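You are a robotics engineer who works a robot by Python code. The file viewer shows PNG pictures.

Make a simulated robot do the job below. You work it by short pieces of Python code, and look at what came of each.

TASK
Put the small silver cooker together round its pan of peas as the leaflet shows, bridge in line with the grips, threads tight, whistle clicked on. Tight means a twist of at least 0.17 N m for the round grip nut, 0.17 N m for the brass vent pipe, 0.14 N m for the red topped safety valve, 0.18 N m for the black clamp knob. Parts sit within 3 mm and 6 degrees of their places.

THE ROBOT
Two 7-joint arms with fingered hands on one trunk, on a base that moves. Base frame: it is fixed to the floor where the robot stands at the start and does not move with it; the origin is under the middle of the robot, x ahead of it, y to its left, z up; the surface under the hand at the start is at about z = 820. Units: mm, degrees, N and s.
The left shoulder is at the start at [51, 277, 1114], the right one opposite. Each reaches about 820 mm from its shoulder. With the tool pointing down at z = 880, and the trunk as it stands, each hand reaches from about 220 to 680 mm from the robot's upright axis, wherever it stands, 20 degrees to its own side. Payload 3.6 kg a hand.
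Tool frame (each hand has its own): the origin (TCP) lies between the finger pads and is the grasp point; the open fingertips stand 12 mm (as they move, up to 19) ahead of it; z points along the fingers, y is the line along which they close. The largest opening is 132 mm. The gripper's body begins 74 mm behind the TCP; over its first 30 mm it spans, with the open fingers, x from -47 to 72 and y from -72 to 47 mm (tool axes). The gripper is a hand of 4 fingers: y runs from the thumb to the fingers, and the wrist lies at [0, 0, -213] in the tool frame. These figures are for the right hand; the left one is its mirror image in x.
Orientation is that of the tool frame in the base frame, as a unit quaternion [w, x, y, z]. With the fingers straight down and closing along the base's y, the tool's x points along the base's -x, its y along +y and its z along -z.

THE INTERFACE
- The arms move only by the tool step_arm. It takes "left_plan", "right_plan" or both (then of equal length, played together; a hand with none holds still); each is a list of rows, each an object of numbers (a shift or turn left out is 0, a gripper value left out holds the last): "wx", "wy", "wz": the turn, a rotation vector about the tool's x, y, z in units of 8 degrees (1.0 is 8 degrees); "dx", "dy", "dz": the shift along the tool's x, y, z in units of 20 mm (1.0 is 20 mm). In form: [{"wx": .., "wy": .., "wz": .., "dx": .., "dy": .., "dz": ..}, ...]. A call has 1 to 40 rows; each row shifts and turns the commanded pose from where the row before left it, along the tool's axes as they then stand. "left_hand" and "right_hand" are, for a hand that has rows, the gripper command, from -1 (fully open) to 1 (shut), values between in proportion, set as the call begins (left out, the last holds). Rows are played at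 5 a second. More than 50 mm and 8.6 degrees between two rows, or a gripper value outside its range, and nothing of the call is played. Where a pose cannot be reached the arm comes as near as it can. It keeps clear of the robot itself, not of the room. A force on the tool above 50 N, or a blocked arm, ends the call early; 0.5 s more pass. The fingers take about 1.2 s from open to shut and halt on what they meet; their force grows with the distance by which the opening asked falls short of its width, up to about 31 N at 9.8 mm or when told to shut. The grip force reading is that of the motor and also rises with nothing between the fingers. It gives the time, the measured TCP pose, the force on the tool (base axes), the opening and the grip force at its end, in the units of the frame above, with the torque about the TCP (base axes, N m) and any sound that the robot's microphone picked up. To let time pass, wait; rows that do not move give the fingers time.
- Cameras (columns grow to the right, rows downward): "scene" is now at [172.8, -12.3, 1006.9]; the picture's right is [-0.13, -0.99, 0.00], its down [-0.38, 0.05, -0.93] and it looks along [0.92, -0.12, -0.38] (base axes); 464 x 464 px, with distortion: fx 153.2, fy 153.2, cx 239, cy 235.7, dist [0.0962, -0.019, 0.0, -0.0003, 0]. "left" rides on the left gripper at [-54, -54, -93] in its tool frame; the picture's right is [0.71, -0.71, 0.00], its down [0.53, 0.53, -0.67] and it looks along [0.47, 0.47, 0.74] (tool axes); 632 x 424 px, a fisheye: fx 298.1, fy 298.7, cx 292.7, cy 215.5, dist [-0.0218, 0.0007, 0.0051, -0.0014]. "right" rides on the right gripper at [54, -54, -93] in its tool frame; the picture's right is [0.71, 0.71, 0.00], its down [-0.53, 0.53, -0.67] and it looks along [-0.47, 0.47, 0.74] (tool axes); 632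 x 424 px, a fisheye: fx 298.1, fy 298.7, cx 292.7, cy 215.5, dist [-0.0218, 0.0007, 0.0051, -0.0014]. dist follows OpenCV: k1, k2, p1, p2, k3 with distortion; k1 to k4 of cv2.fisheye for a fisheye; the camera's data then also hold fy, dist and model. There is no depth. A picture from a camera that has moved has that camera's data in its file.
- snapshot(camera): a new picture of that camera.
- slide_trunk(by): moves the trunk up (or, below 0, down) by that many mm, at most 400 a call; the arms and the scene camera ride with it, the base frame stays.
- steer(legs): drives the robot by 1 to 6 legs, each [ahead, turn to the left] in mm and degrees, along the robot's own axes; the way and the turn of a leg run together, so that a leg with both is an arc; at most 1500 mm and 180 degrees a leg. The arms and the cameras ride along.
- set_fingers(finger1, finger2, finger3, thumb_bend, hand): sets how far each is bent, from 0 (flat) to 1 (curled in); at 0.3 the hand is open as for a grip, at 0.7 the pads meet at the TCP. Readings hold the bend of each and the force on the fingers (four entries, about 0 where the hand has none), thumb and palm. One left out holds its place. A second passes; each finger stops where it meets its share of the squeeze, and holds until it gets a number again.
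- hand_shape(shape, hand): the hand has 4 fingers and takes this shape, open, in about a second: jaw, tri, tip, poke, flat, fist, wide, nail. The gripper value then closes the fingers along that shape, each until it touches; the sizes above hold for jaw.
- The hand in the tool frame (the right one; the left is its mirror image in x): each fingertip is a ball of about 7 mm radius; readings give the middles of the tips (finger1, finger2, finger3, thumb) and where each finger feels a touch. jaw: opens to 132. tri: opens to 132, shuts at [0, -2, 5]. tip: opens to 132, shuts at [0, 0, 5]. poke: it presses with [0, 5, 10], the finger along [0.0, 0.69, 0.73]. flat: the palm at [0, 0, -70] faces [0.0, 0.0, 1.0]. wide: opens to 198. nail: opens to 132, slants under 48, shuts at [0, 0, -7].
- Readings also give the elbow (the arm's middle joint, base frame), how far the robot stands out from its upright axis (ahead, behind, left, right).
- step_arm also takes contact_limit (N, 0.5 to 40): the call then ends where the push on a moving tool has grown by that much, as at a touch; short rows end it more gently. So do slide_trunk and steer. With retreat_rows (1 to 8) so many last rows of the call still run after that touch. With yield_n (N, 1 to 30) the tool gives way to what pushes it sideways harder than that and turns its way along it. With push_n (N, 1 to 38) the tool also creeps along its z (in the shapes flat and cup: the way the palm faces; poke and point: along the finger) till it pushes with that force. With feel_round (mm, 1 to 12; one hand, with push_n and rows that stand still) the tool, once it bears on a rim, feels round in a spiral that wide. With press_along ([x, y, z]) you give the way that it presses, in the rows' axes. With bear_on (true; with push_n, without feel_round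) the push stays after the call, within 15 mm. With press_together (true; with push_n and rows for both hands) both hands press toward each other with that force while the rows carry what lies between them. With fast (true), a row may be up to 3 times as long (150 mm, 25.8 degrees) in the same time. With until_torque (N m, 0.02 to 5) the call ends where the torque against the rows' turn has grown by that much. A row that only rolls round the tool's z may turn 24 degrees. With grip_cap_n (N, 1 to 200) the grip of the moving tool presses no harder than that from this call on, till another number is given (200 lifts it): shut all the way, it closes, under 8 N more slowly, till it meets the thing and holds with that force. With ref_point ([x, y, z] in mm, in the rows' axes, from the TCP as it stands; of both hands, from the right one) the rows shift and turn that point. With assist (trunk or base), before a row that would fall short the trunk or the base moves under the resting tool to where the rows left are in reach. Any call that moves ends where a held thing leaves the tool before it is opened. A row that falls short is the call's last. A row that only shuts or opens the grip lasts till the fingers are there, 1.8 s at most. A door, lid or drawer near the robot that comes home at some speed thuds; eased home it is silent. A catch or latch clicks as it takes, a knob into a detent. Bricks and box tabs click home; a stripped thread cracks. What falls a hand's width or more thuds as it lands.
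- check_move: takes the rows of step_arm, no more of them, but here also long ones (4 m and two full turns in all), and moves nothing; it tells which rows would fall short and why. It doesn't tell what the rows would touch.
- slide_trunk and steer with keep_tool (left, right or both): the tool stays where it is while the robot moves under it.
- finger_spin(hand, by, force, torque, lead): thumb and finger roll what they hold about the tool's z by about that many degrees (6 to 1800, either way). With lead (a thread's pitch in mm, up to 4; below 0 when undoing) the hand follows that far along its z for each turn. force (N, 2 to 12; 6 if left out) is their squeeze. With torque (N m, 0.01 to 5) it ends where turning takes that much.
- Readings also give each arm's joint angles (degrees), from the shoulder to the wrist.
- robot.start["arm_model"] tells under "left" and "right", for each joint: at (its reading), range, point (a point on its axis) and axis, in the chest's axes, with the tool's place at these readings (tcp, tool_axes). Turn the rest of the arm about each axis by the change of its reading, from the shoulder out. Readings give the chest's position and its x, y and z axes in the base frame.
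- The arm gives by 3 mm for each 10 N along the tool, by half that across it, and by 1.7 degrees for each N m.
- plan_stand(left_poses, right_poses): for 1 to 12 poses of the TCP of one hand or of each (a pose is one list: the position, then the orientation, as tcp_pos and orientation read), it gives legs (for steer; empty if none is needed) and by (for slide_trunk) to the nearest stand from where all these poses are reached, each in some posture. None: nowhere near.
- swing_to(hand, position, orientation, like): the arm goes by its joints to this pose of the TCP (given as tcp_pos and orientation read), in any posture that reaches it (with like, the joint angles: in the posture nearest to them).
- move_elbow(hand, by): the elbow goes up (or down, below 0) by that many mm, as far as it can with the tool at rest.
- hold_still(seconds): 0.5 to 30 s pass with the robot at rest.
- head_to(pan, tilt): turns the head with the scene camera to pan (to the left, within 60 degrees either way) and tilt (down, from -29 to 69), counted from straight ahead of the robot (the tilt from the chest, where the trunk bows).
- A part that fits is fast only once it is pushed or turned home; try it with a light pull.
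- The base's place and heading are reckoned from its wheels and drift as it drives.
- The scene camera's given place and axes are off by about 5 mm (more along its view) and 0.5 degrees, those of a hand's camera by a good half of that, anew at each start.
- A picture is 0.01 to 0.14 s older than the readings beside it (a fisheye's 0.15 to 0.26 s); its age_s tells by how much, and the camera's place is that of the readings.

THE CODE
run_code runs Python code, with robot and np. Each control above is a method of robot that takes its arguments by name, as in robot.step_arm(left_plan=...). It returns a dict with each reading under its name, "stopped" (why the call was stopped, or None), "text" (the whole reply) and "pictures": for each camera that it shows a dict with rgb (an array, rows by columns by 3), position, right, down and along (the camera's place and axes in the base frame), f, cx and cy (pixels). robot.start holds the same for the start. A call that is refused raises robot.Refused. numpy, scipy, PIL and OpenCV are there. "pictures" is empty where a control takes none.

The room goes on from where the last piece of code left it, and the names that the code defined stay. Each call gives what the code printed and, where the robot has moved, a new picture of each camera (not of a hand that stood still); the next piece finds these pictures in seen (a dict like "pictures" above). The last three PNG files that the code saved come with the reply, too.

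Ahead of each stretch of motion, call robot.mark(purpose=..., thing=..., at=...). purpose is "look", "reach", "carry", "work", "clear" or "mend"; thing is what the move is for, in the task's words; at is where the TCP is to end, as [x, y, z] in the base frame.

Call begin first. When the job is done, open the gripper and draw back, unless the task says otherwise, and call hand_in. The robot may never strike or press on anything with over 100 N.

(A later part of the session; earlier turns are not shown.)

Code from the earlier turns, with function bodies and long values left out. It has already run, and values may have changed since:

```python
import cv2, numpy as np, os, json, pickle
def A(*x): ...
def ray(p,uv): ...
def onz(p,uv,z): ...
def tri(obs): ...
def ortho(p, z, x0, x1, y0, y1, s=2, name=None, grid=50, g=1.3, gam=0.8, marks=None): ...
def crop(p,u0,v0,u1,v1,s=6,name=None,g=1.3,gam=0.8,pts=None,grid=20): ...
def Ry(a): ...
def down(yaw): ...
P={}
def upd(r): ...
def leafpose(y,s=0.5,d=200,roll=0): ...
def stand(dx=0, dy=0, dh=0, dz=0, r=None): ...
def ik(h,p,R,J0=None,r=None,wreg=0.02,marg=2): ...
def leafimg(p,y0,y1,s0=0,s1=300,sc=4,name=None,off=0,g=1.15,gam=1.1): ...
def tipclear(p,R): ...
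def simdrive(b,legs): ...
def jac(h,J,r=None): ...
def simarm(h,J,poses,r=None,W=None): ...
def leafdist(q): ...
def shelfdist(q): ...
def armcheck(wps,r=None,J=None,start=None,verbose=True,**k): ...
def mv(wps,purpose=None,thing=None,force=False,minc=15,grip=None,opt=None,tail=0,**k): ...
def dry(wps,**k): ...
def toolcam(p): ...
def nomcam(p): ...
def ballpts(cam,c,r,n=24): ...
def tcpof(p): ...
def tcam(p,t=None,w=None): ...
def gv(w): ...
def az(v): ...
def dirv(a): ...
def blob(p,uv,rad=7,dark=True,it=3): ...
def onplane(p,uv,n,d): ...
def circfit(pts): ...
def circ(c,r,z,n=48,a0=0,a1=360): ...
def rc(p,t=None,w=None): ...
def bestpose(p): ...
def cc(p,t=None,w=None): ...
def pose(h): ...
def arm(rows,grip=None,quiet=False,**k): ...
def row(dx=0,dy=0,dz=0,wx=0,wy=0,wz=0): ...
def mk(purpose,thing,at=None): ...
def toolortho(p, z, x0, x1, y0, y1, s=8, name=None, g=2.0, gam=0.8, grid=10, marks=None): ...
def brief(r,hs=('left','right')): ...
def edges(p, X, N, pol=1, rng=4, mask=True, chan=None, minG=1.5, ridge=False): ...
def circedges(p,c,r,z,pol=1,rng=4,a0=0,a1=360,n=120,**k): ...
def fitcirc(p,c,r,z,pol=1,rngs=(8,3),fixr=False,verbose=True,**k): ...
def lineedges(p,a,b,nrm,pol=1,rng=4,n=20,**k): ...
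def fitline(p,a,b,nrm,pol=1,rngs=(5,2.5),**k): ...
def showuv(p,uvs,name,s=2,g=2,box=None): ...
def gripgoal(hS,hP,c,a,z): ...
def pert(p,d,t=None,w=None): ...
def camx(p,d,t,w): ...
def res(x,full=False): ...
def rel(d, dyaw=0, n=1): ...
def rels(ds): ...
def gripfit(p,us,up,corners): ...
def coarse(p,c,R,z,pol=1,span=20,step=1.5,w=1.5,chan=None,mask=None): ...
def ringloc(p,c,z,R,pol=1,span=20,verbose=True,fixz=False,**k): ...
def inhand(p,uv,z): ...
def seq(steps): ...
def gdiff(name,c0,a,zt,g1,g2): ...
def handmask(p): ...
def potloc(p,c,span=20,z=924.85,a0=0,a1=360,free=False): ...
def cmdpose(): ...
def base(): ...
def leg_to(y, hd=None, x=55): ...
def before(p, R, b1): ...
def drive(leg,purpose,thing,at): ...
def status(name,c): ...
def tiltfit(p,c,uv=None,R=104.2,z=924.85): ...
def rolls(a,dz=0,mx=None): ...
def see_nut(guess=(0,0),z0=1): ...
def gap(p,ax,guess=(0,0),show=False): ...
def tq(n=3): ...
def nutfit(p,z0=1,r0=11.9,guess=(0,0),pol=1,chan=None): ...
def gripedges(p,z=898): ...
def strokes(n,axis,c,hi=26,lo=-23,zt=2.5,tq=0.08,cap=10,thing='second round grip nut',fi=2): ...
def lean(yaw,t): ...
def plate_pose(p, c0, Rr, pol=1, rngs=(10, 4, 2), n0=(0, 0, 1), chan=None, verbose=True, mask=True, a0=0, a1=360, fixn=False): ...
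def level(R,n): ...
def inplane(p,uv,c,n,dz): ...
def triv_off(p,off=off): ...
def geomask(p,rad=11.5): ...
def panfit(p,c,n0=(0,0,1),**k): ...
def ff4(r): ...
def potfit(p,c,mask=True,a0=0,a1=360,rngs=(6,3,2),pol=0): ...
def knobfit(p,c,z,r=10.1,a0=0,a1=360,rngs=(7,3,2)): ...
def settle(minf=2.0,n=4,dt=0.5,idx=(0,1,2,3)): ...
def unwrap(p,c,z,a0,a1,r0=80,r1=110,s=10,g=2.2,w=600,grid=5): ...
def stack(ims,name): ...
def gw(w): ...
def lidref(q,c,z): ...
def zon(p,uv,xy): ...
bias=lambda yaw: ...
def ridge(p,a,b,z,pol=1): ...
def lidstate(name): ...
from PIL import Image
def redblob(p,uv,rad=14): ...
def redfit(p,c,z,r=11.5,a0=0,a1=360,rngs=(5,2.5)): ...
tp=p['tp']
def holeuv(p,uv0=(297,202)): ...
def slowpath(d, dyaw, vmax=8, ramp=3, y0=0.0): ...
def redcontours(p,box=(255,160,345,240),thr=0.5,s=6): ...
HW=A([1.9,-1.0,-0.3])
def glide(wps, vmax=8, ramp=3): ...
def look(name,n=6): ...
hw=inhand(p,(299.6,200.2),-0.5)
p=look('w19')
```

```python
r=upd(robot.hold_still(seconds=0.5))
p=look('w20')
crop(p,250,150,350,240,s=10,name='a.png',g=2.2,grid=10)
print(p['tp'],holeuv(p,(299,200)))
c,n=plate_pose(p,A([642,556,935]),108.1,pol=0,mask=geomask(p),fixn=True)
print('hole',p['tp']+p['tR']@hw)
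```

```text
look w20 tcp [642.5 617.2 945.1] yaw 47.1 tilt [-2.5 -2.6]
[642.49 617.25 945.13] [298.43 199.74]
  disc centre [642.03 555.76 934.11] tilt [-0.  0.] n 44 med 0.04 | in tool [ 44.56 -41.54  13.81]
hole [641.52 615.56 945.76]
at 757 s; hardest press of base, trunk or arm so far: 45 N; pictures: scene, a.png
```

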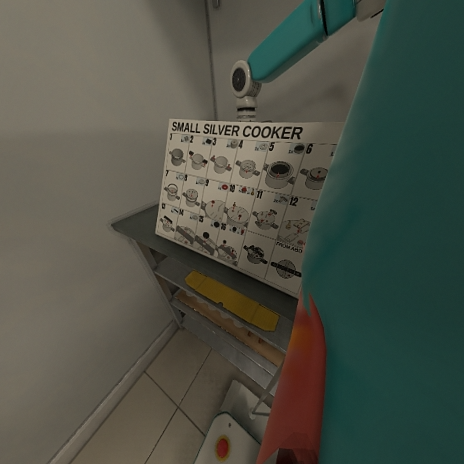

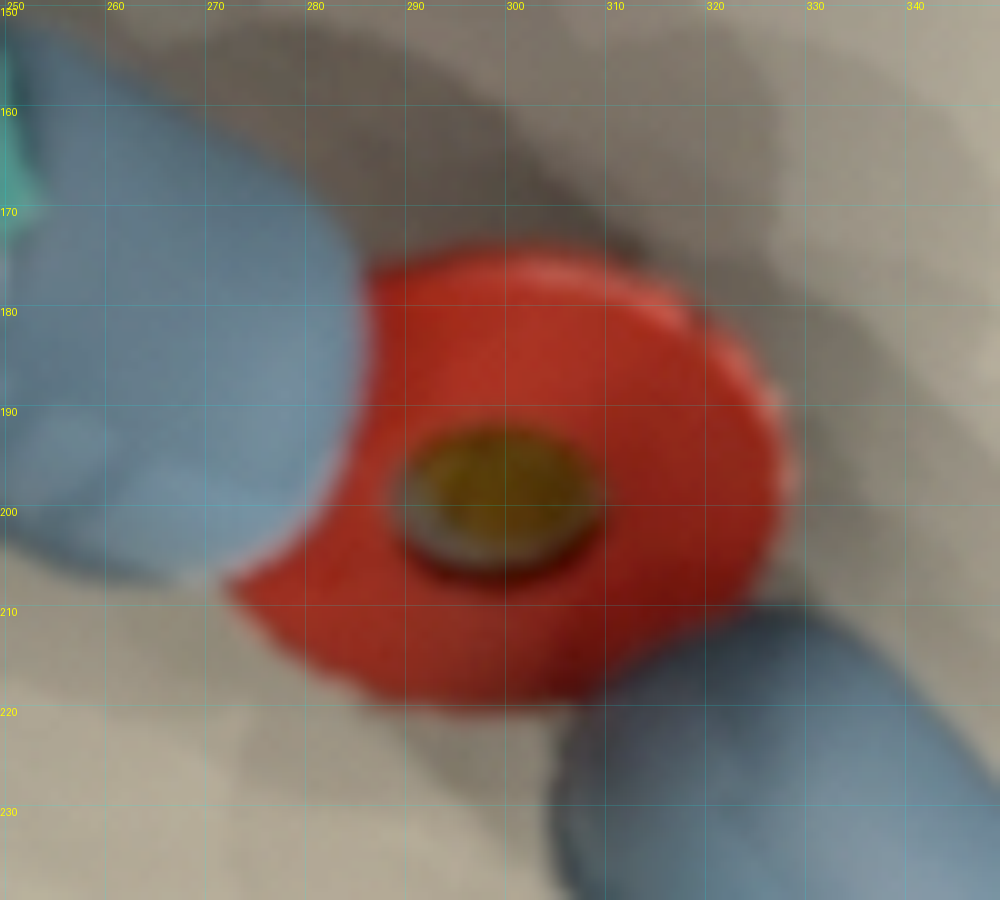

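```python
mk('carry','red washer',[641.7,617.8,940])
r=arm(seq([(-0.6,0.5,-0.6),(0,0,-0.8),(0,0,-1),(0,0,-1),(0,0,-1),(0,0,-1)])+[row()]*2,contact_limit=2)
p=look('w21')
crop(p,250,150,350,240,s=10,name='a.png',g=2.2,grid=10)
```

```text
t 758.6 base [39.6, 206.7, 90.4] trunk -498.0
  right p [642.7, 618.3, 939.4] yaw 47.1 tilt [-2.5 -2.6] F [-0.3, -0.4, 0.0] T [-0.01, 0.02, 0.02] w 17.1 g 3.5 nail
     ff [0.0, 3.0, 0.0, 0.0, 2.5, 0.0] tips [[87.8, -0.5, -2.5], [0.3, 15.2, -7.3], [-84.9, -0.4, -1.5], [0.5, -16.2, -6.6]] J [ 64  89 -88  75 109 -69 -52] elb z 1262.6
  >> left_mean force: [0.15, 0.03, 0.42]
  >> right_mean force: [0.13, -0.12, -0.03]
  >> right_touch: [-, [0.6, 10.2, -0.5], -, [-0.6, -11.6, -1.1]]
  look w21 tcp [642.1 618.6 939.5] yaw 47.1 tilt [-2.5 -2.6]
at 759 s; hardest press of base, trunk or arm so far: 45 N; pictures: scene, right, a.png
```

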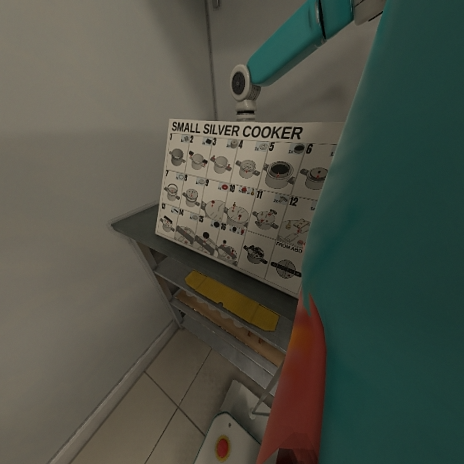

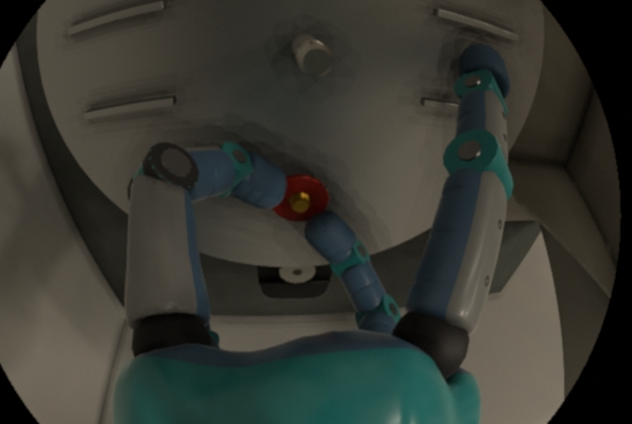

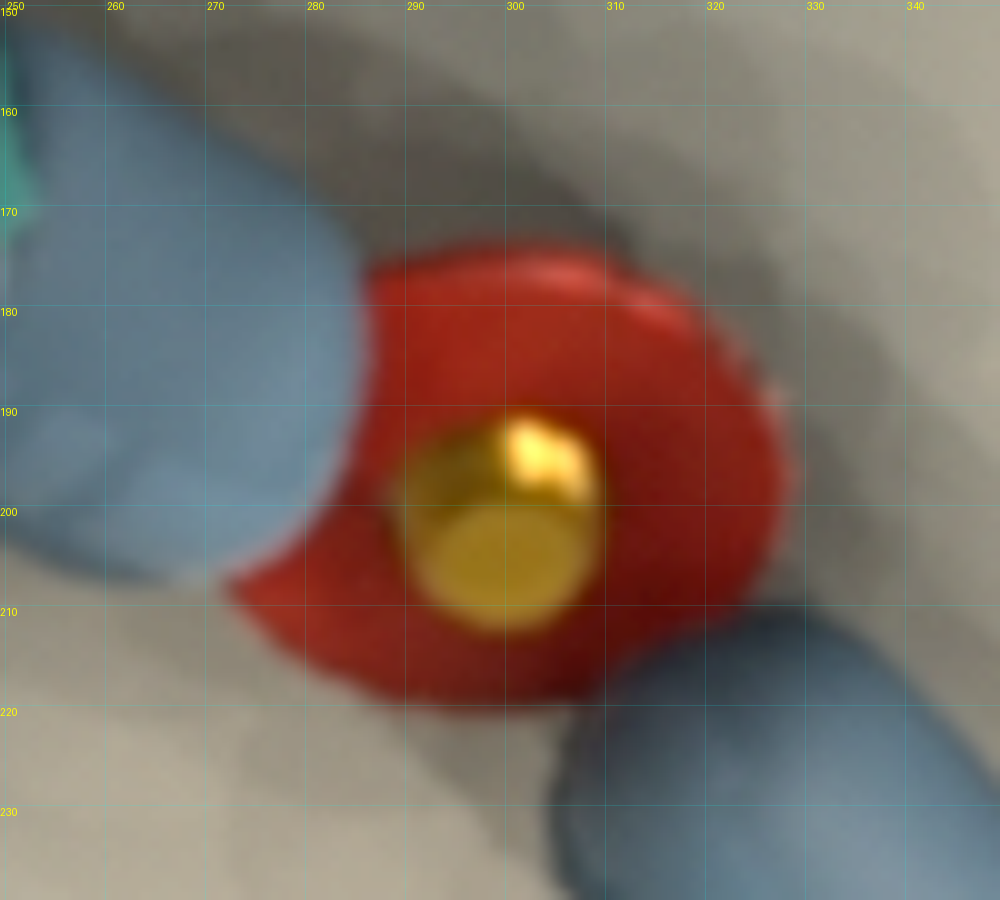

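```python
mk('carry','red washer',[642,618.4,935])
r=arm(seq([(0,-0.1,-1.2)]*3+[(0,0,-0.8)]),contact_limit=1.5)
p=look('w22')
crop(p,250,150,350,240,s=8,name='a.png',g=2.2,grid=10)
```

```text
t 760.4 base [39.6, 206.7, 90.4] trunk -498.0
  right p [642.3, 619.2, 936.2] yaw 47.1 tilt [-2.5 -2.6] F [-0.7, 1.1, 1.7] T [-0.03, 0.0, -0.03] w 16.4 g 3.3 nail
     ff [0.1, 4.2, 0.0, 0.0, 3.1, 0.0] tips [[87.8, -0.5, -2.5], [0.3, 15.2, -7.3], [-84.9, -0.4, -1.5], [-0.5, -16.3, -5.8]] J [ 64  88 -88  74 109 -68 -52] elb z 1262.2
  >> right_touch: [-, [1.4, 9.8, -0.8], -, [0.4, -12.0, 0.0]]
  >> stopped in row 4 (right hand): the force on the tool changed by as much as was asked; the commanded pose now lies on the row's line, as far along as the tool got
  look w22 tcp [642.5 618.7 936.2] yaw 47.1 tilt [-2.5 -2.6]
at 760 s; hardest press of base, trunk or arm so far: 45 N; pictures: scene, right, a.png
```

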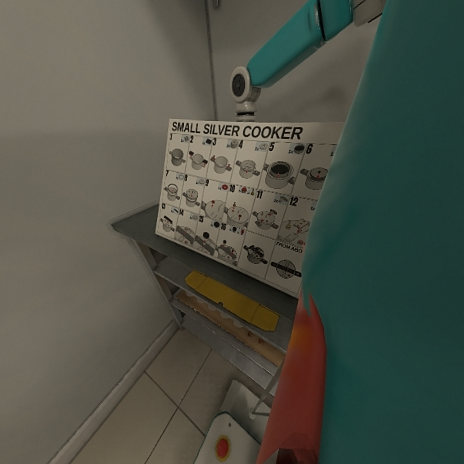

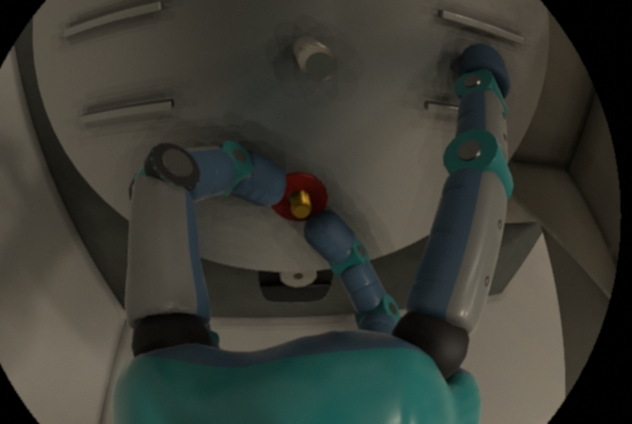

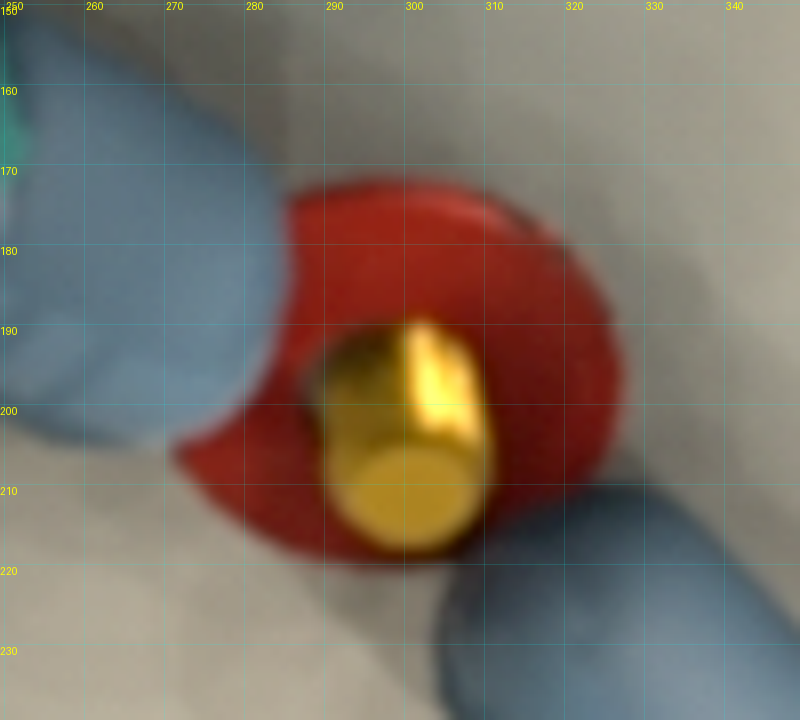

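```python
mk('clear','red washer',[650,580,1005])
r=arm([row()]*3,grip=gv(31))
r=arm(glide([(A([642.5,618.5,965]),down(47)@Ry(2)),(A([648,590,1003]),down(45))],vmax=22,ramp=2))
r=upd(robot.hold_still(seconds=0.5))
p=look('w23')
crop(p,200,120,400,300,s=5,name='a.png',g=1.8,grid=20)
```

```text
t 762.0 base [39.6, 206.7, 90.4] trunk -498.0
  right p [642.9, 617.9, 936.3] yaw 47.1 tilt [-2.5 -2.6] F [-0.1, -0.3, -0.2] T [0.0, 0.0, 0.0] w 31.0 g 0.2 nail
     ff [0.0, 0.0, 0.0, 0.0, 0.0, 0.1] tips [[93.3, -0.1, -7.1], [-0.2, 21.8, -7.9], [-92.0, 0.0, -4.9], [0.5, -21.6, -6.4]] J [ 64  88 -88  74 109 -68 -52] elb z 1262.2
  >> left_mean force: [-0.12, 0.05, 0.29]
  >> right_mean force: [-0.21, 0.22, 0.57]
t 763.7 base [39.6, 206.7, 90.4] trunk -498.0
  right p [646.9, 591.0, 1002.1] yaw 45.3 tilt [ 0.2 -0.2] F [-0.4, -0.7, 0.1] T [0.0, -0.01, 0.0] w 31.2 g 0.0 nail
     ff [0.1, 0.0, 0.0, 0.0, 0.2, 0.0] tips [[92.0, 0.5, -6.6], [-0.2, 21.8, -7.9], [-92.2, 0.2, -5.7], [0.5, -21.6, -6.4]] J [ 67 100 -85  87 106 -72 -46] elb z 1301.4
  look w23 tcp [ 647.3  589.7 1003. ] yaw 45.1 tilt [ 0.1 -0.1]
at 764 s; hardest press of base, trunk or arm so far: 45 N; pictures: scene, right, a.png
```

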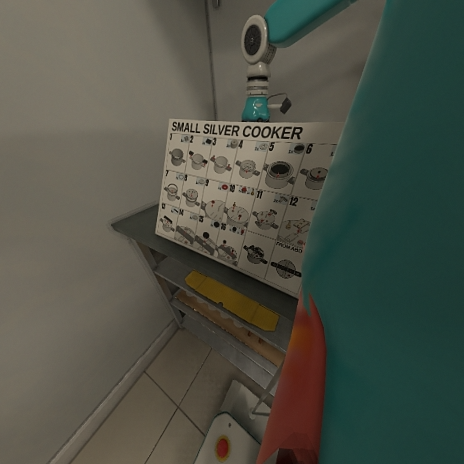

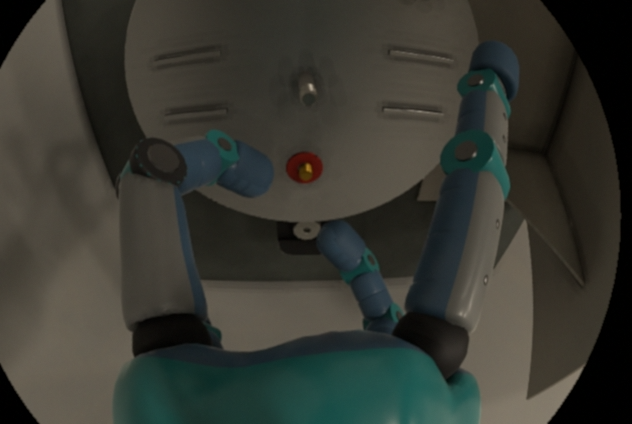

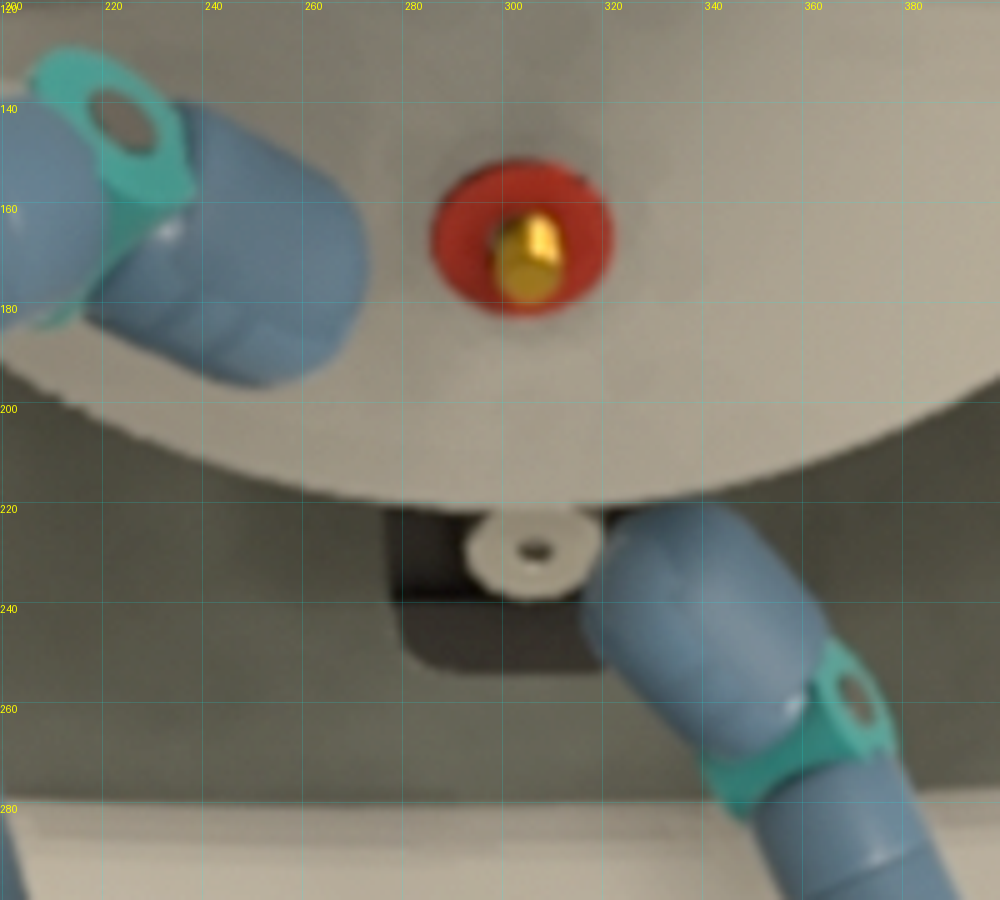

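```python
a=crop(P['w8'],80,140,180,260,s=7,name='a.png',g=2.2,grid=10)
b=crop(P['w9'],170,0,300,60,s=8,name='b.png',g=2.2,grid=10)
c=crop(P['L1'],280,240,330,310,s=12,name='c.png',g=2.0,grid=10)
```

```text
at 764 s; hardest press of base, trunk or arm so far: 45 N; pictures: a.png, b.png, c.png
```

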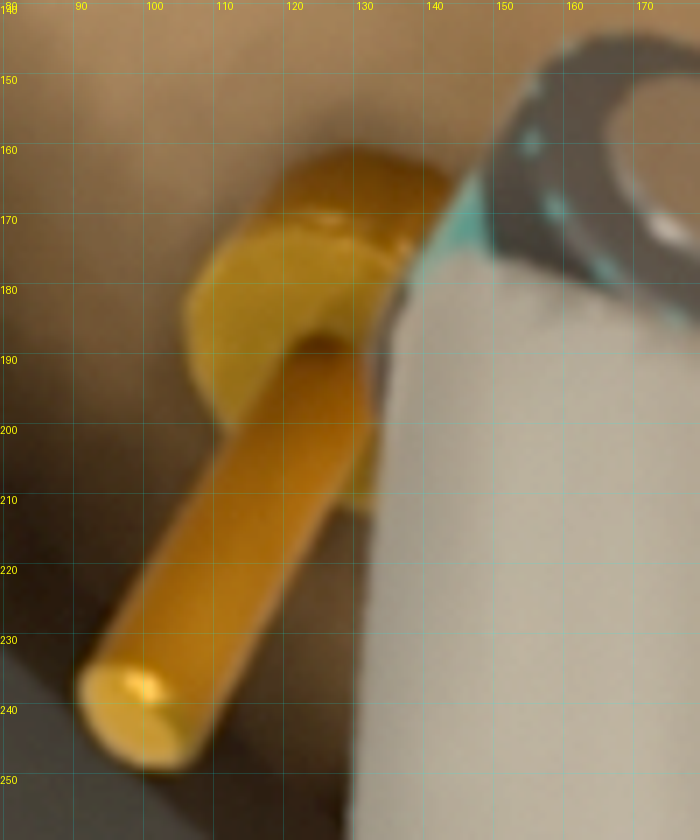

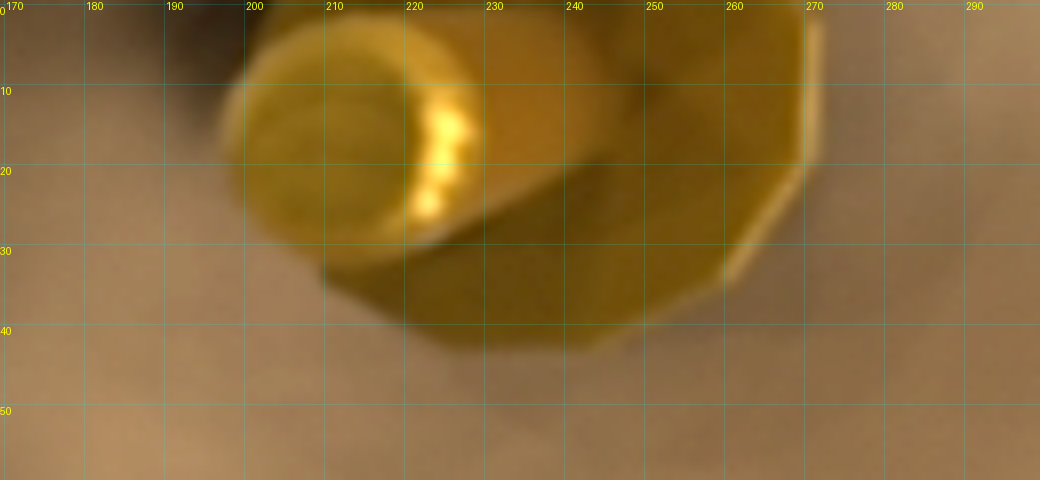

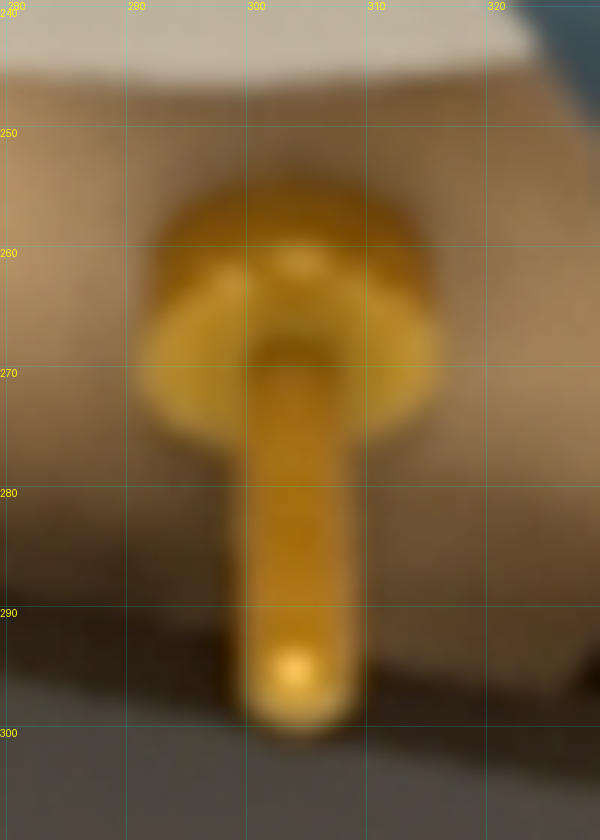

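```python
T=tri([(P['w8'],(98.5,243.0)),(P['w9'],(210.5,17.5))]); print(T)
T=T[0] if isinstance(T,tuple) else T
xy=T[:2]
print('base bottom near edge',onz(P['w8'],(131,160.5),829.3), np.linalg.norm(onz(P['w8'],(131,160.5),829.3)[:2]-xy))
for z in (837,838,839,840,841):
    q=[onz(P['w8'],uv,z) for uv in [(122,172),(106,185),(110,198),(132,212.5),(111,176),(135,176)]]
    q2=[onz(P['w9'],uv,z) for uv in [(210,35),(226,43),(243,43),(260,35),(270,20),(270.5,2)]]
    print(z,np.round([np.linalg.norm(a[:2]-xy) for a in q],1),np.round([np.linalg.norm(a[:2]-xy) for a in q2],1))
```

```text
(array([700.67, 153.09, 869.15]), [1.46, 2.47])
base bottom near edge [693.45 143.58 829.3 ] 11.940901336490887
837 [10.7 11.9 12.7 13.3 10.8 10.9] [11.4 11.4 11.7 12.3 12.5 12.6]
838 [11.4 11.4 11.6 12.3 10.9 11.9] [11.2 11.2 11.6 12.3 12.5 12.6]
839 [12.2 10.9 10.5 11.3 11.1 12.8] [10.9 11.1 11.5 12.2 12.6 12.7]
840 [13.  10.5  9.5 10.4 11.5 13.8] [10.6 10.9 11.4 12.2 12.6 12.8]
841 [13.8 10.3  8.5  9.6 11.9 14.8] [10.3 10.7 11.3 12.2 12.7 12.9]
at 764 s; hardest press of base, trunk or arm so far: 45 N; pictures: none, as the robot has not moved
```

```python
print(leg_to(-215,x=40))
r=drive([-422,-0.6],'reach','brass vent pipe',[650,165,1003])
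r=upd(robot.hand_shape(shape='jaw',hand='right')); brief(r,'right')
p=look('v0')
crop(p,0,0,632,424,s=2,name='a.png',g=1.4,grid=100)
```

```text
([-421.7, -0.6913051698753065], array([  40.  , -215.  ,   89.71]))
t 767.3 base [33.6, -215.3, 89.7] trunk -498.0
  right p [651.6, 157.4, 1002.2] yaw 44.2 tilt [ 0.3 -0.1] F [0.0, 0.2, 0.5] T [-0.02, -0.01, -0.04] w 31.2 g 0.1 nail
     ff [0.1, 0.0, 0.0, 0.1, 0.1, 0.0] tips [[92.0, 0.5, -6.6], [-0.2, 21.8, -7.9], [-92.2, 0.2, -5.7], [0.5, -21.6, -6.4]] J [ 67 100 -85  87 106 -72 -46] elb z 1301.3
t 768.2 base [33.6, -215.0, 89.7] trunk -498.0
  right p [651.7, 157.2, 1002.4] yaw 44.0 tilt [ 0.2 -0.2] F [0.4, 0.0, 0.4] T [0.02, 0.02, 0.05] w 128.7 g 0.0 jaw
     ff [0.0, 0.1, 0.0, 0.0, 0.1, 0.0] tips [[73.8, 0.5, 5.5], [-0.3, 70.9, 6.1], [-73.8, 0.3, 4.6], [0.1, -72.4, 6.0]] J [ 67 100 -85  87 106 -72 -46] elb z 1301.3
  look v0 tcp [ 651.6  157.6 1002.2] yaw 44.1 tilt [ 0.1 -0.1]
at 768 s; hardest press of base, trunk or arm so far: 45 N; pictures: scene, right, left, a.png
```

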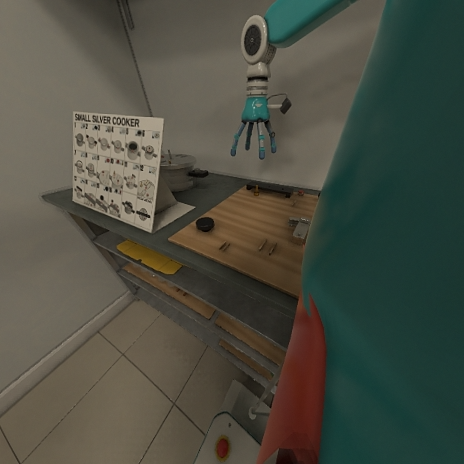

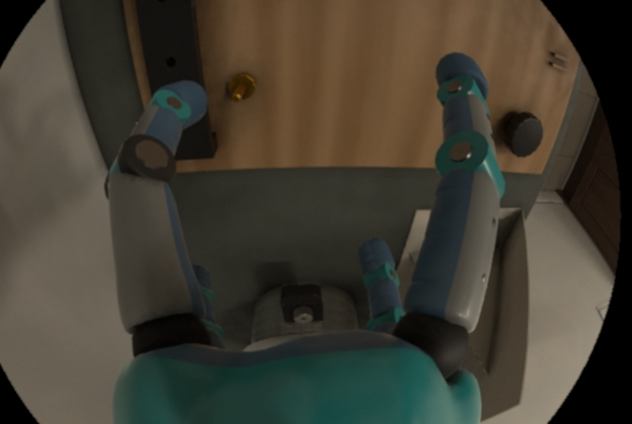

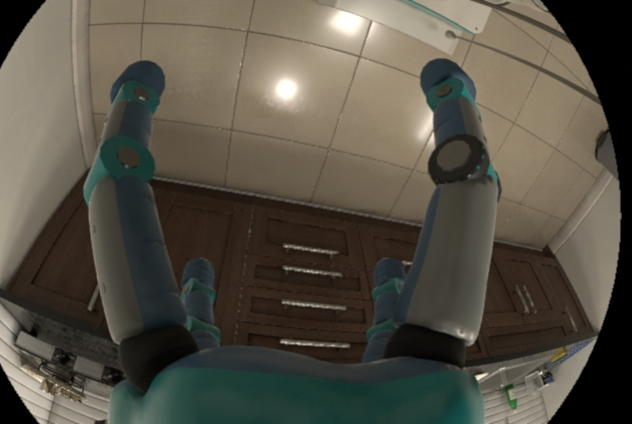

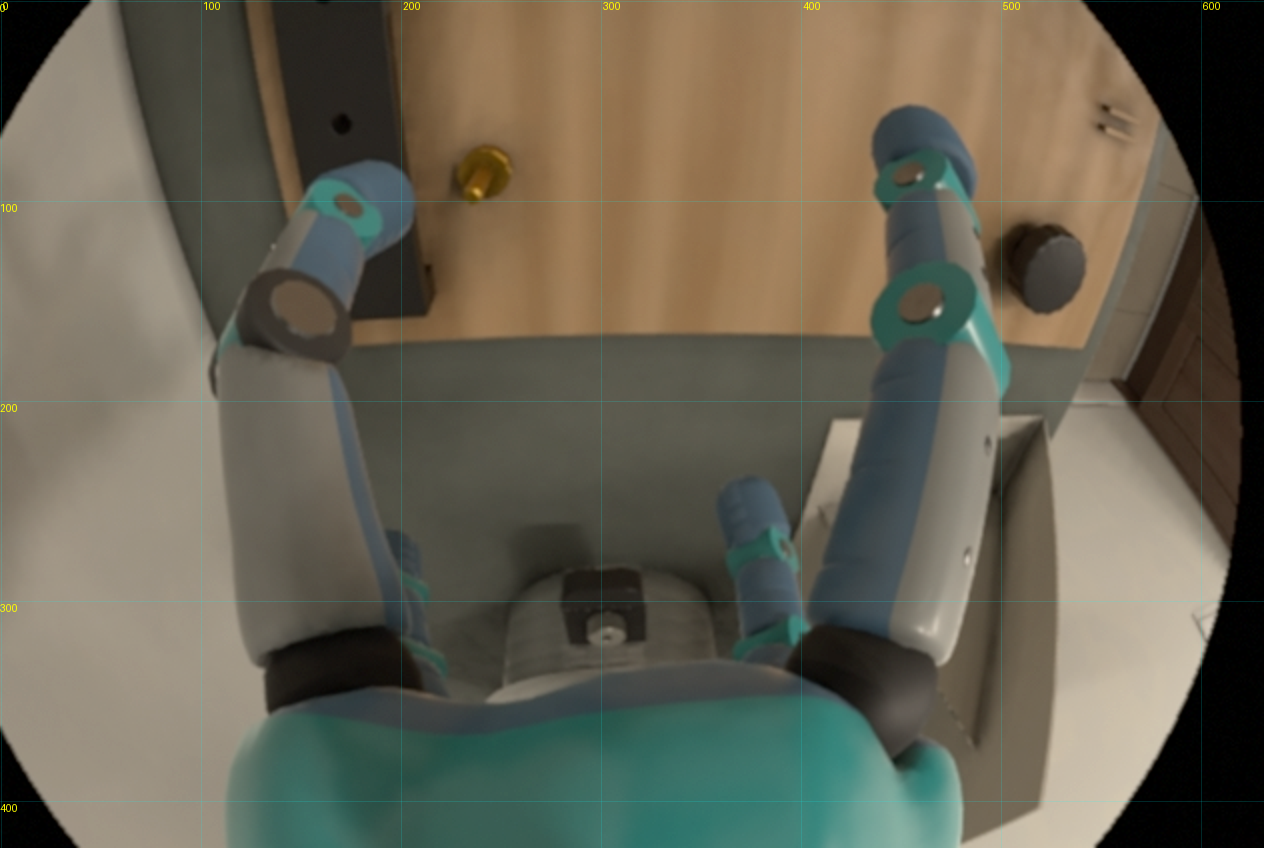

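```python
p=P['v0']
V0=onz(p,(241.3,87.5),838); print(V0, onz(p,(196,90),848))
q=P['w8']
def ontoolx(q,uv,x):
    o=q['tR'].T@(q['position']-q['tp']); d=q['tR'].T@ray(q,uv)
    return o+d*(x-o[0])/d[0]
print(ray(q,(239,155)))
print('distal joint',ontoolx(q,(239,155),10),'knuckle',ontoolx(q,(175,162),11),'root',ontoolx(q,(170,335),11))
r=mv([(A([V0[0]-5,V0[1],925]),down(45)),(A([V0[0],V0[1]+1,880]),down(45))],'reach','brass vent pipe',grip=gv(36),step=28,opt=dict(grip_cap_n=8))
r=upd(robot.hold_still(seconds=0.6))
p=look('v1'); tp=p['tp']
ortho(p,838,tp[0]-40,tp[0]+50,tp[1]-40,tp[1]+50,s=10,name='a.png',grid=10,g=1.8)
```

```text
[699.18 157.28 838.  ] [738.38 152.78 848.  ]
[ 0.37  0.37 -0.85]
Traceback (most recent call last):
  File "code242", line 9, in <module>
    print('distal joint',ontoolx(q,(239,155),10),'knuckle',ontoolx(q,(175,162),11),'root',ontoolx(q,(170,335),11))
                         ~~~~~~~^^^^^^^^^^^^^^^^
  File "code242", line 6, in ontoolx
    o=q['tR'].T@(q['position']-q['tp']); d=q['tR'].T@ray(q,uv)
      ~^^^^^^
KeyError: 'tR'
at 768 s; hardest press of base, trunk or arm so far: 45 N; pictures: none, as the robot has not moved
```

```python
q=cc(P['w8'])
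print('distal joint',ontoolx(q,(239,155),10),'knuckle',ontoolx(q,(175,162),11),'root',ontoolx(q,(170,335),11))
r=mv([(A([V0[0]-5,V0[1],925]),down(45)),(A([V0[0],V0[1]+1,880]),down(45))],'reach','brass vent pipe',grip=gv(36),step=28,opt=dict(grip_cap_n=8))
r=upd(robot.hold_still(seconds=0.6))
p=look('v1'); tp=p['tp']
ortho(p,838,tp[0]-40,tp[0]+50,tp[1]-40,tp[1]+50,s=10,name='a.png',grid=10,g=1.8)
```

```text
distal joint [ 10.   -35.79 -16.37] knuckle [ 11.   -51.86 -39.2 ] root [ 11.   -40.83 -76.9 ]
clear: shelf 132 leaflet arm 150 hand 147 | elbow z 1239..1295 end [ 611.  -75. 1239.] J [ 55.  87. -89.  68. 112. -57. -59.] err 0.0
t 769.9 base [33.6, -215.0, 89.7] trunk -498.0
  right p [696.9, 156.5, 879.5] yaw 45.0 tilt [-0.1 -0.4] F [-0.1, 0.0, -0.2] T [0.0, 0.02, -0.03] w 44.6 g 4.4 jaw
     ff [0.0, 0.0, 0.0, 0.1, 0.1, 0.0] tips [[27.5, -1.0, 4.1], [-0.3, 27.4, 4.2], [-26.6, 0.3, 4.8], [-0.3, -31.6, 5.1]] J [ 53  88 -87  69 110 -58 -59] elb z 1237.7
  look v1 tcp [698.  157.7 881.2] yaw 45.0 tilt [-0.  -0.3]
at 771 s; hardest press of base, trunk or arm so far: 45 N; pictures: scene, right, a.png
```

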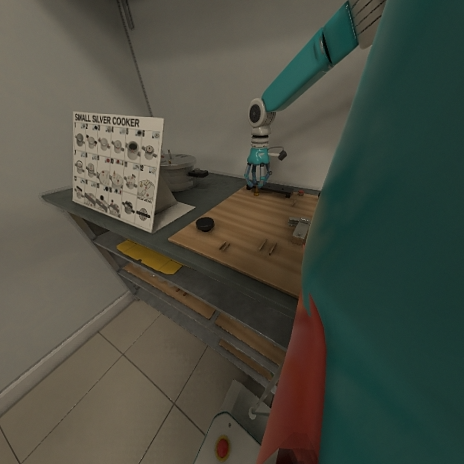

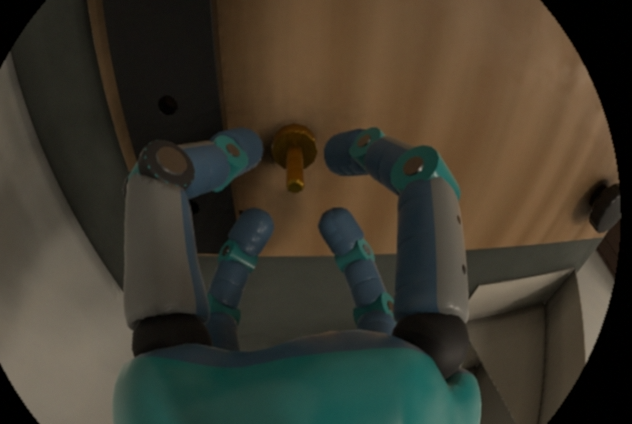

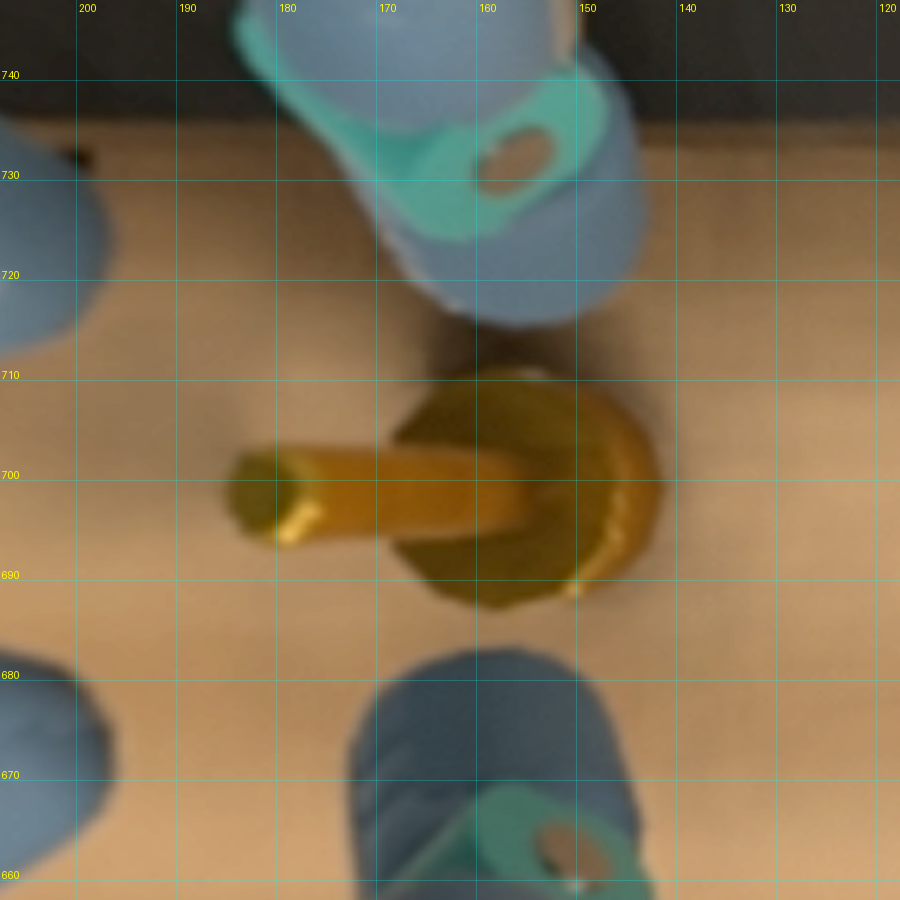

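```python
tgt=A([698.8,159.4,844.5])
p0,R0=pose('right'); d=tgt-p0
mk('reach','brass vent pipe',tgt)
r=arm(seq([(d[0]*0.6,d[1]*0.6,-12),(d[0]*0.4,d[1]*0.4,-12),(0,0,-7),(0,0,d[2]+31+1.5),(0,0,-1.5)]),grip=gv(32),contact_limit=3)
r=upd(robot.hold_still(seconds=0.5))
p=look('v2'); tp=p['tp']
ortho(p,838,tp[0]-40,tp[0]+50,tp[1]-40,tp[1]+50,s=10,name='a.png',grid=10,g=1.8)
```

```text
t 772.5 base [33.6, -215.0, 89.7] trunk -498.0
  right p [702.3, 159.8, 843.7] yaw 45.0 tilt [ 0.  -0.4] F [0.1, -0.3, 1.2] T [-0.02, -0.01, 0.03] w 30.7 g 0.0 jaw
     ff [0.4, 0.0, 0.3, 0.1, 0.0, 0.0] tips [[22.4, -0.7, 5.8], [0.0, 22.6, 5.3], [-22.1, 0.2, 5.8], [0.3, -23.2, 5.2]] J [ 52  83 -90  63 113 -55 -62] elb z 1216.7
  >> right_touch: [[20.8, 2.4, 12.5], -, -, -]
  look v2 tcp [700.8 159.8 843.1] yaw 45.1 tilt [-0.  -0.3]
at 773 s; hardest press of base, trunk or arm so far: 45 N; pictures: scene, right, a.png
```

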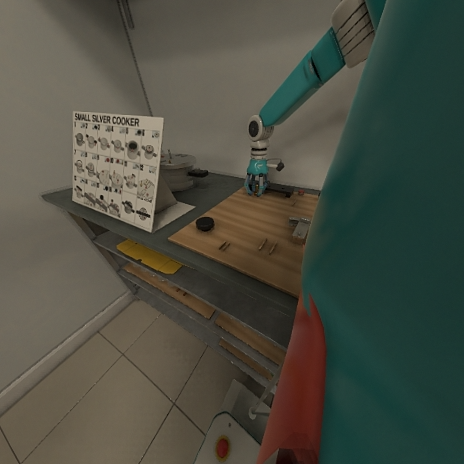

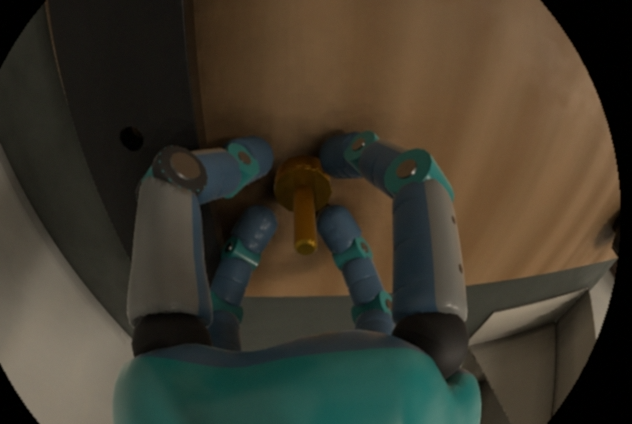

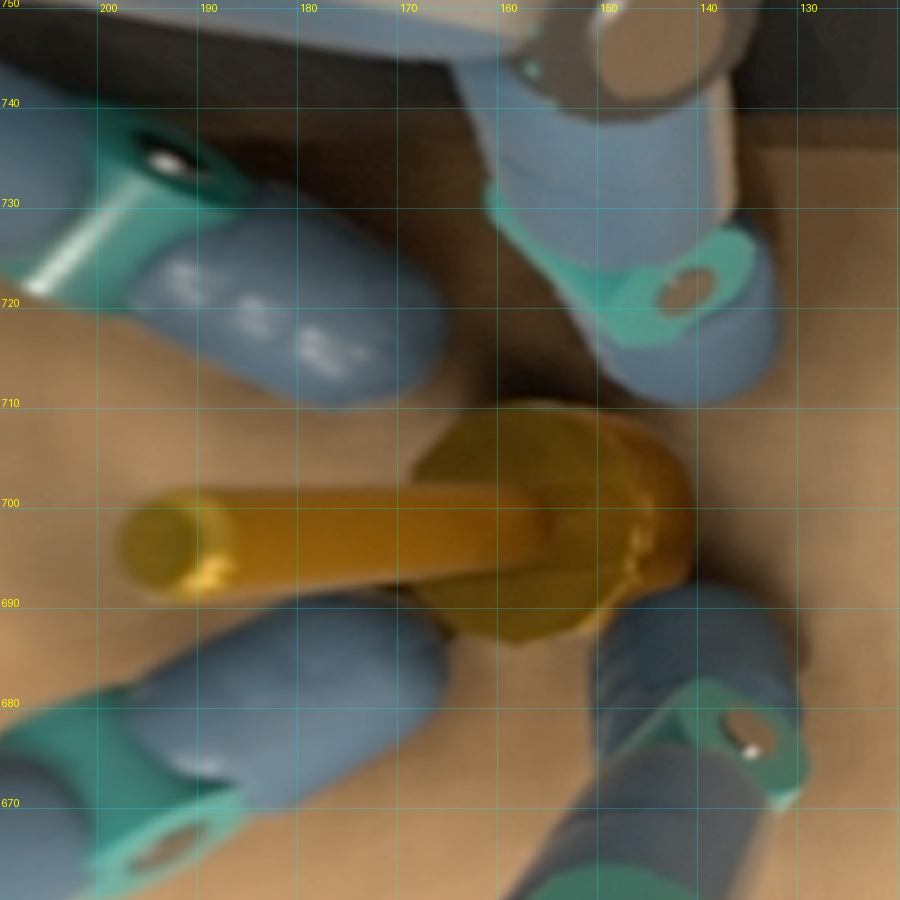

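```python
mk('reach','brass vent pipe',[699,159.6,843.8])
r=arm(seq([(-1.8,0,0.5)])+[row()],quiet=True)
r=arm([row()]*3,grip=1,grip_cap_n=8)
r=settle(3)
p=look('v3'); tp=p['tp']
toolortho(p,5.5,-30,30,-30,30,s=14,name='a.png',grid=5)
```

```text
t 774.7 base [33.6, -215.0, 89.7] trunk -498.0
  right p [697.5, 162.8, 844.6] yaw 45.0 tilt [-0.  -0.3] F [0.2, 0.4, 1.4] T [0.02, 0.03, 0.0] w 19.2 g 8.6 jaw
     ff [5.3, 5.0, 3.1, 0.0, 4.7, 0.0] tips [[17.8, -0.3, 5.0], [-0.4, 16.9, 5.1], [-13.7, 0.5, 4.5], [0.1, -15.7, 5.2]] J [ 52  83 -90  64 113 -55 -61] elb z 1216.7
  >> left_mean force: [-0.14, -0.21, -0.05]
  >> right_mean force: [0.1, -0.04, 2.18]
  >> right_touch: [[14.9, 0.0, 5.8], [1.2, 12.2, 6.8], [-9.2, 0.9, 4.8], [0.5, -12.0, 4.1]]
  t 775.2 ff [11.2  7.3  5.9  8.8] w 18.9 g 8.0 F [-0.06, -0.06, 1.22] tips [[18.4, -0.3, 5.2], [0.0, 15.4, 4.6], [-15.2, 0.6, 3.6], [0.1, -15.7, 5.2]]
  look v3 tcp [696.3 160.4 842.7] yaw 45.1 tilt [-0.1 -0.2]
at 775 s; hardest press of base, trunk or arm so far: 45 N; pictures: scene, right, a.png
```

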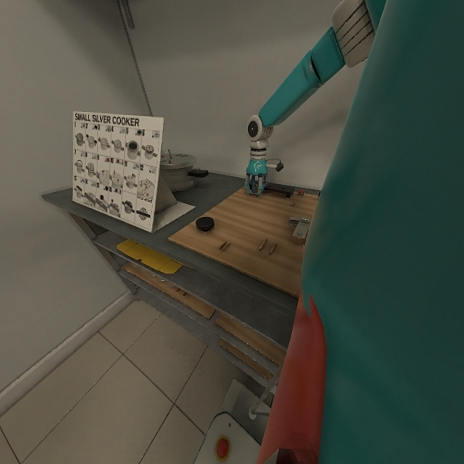

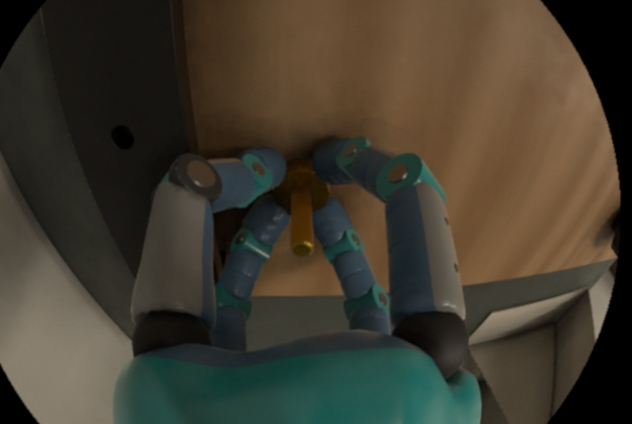

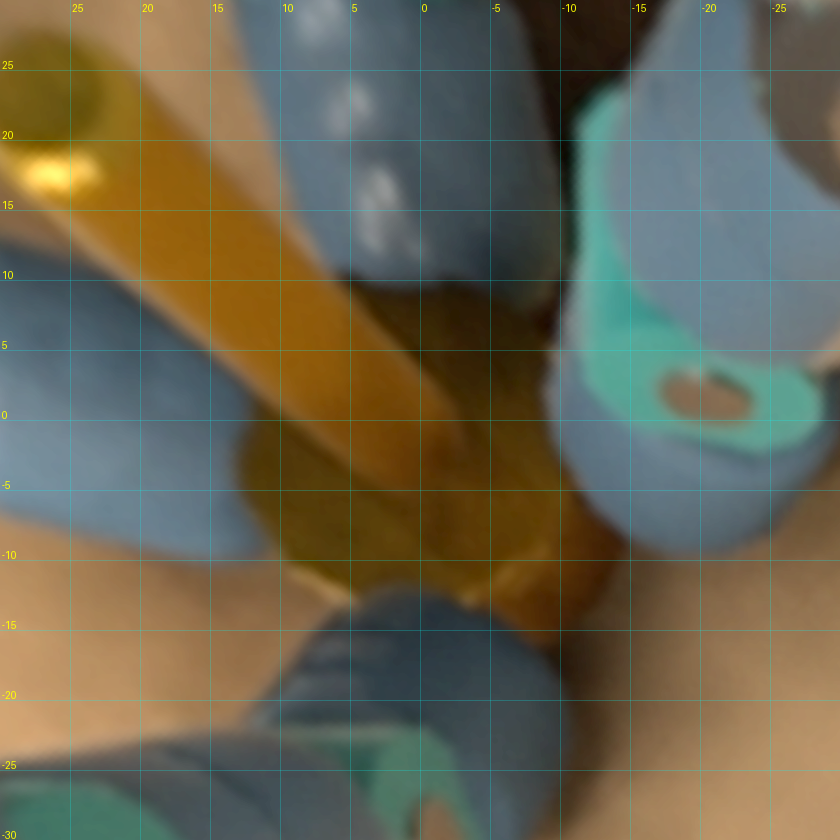

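```python
mk('carry','brass vent pipe',[650,165,1010])
r=arm(seq([(0,0,5),(-1,0,8),(-2,0,10)]))
p=look('v4')
im1=crop(P['v3'],260,140,350,270,s=6,name='a.png',g=2.5,grid=10); im2=crop(p,260,140,350,270,s=6,name='b.png',g=2.5,grid=10)
Wd=Image.new('RGB',(1080,780)); Wd.paste(Image.open('a.png'),(0,0)); Wd.paste(Image.open('b.png'),(540,0)); Wd.save('a.png')
import os; os.remove('b.png')
```

```text
t 776.3 base [33.6, -215.0, 89.7] trunk -498.0
  right p [695.6, 159.3, 867.5] yaw 45.0 tilt [ 0.  -0.4] F [0.3, 0.5, -0.6] T [-0.01, 0.02, 0.01] w 18.7 g 8.0 jaw
     ff [8.6, 7.0, 5.5, 0.1, 8.5, 0.0] tips [[18.9, 0.6, 5.8], [0.0, 15.4, 4.6], [-13.7, 0.0, 3.8], [0.1, -15.7, 5.2]] J [ 54  86 -89  68 111 -57 -59] elb z 1234.4
  >> right_touch: [[15.4, -1.0, 6.6], [1.0, 11.0, 3.9], [-9.4, 1.7, 4.1], [1.5, -11.8, 5.5]]
  look v4 tcp [695.4 159.7 867.3] yaw 45.1 tilt [ 0.  -0.3]
at 776 s; hardest press of base, trunk or arm so far: 45 N; pictures: scene, right, a.png
```

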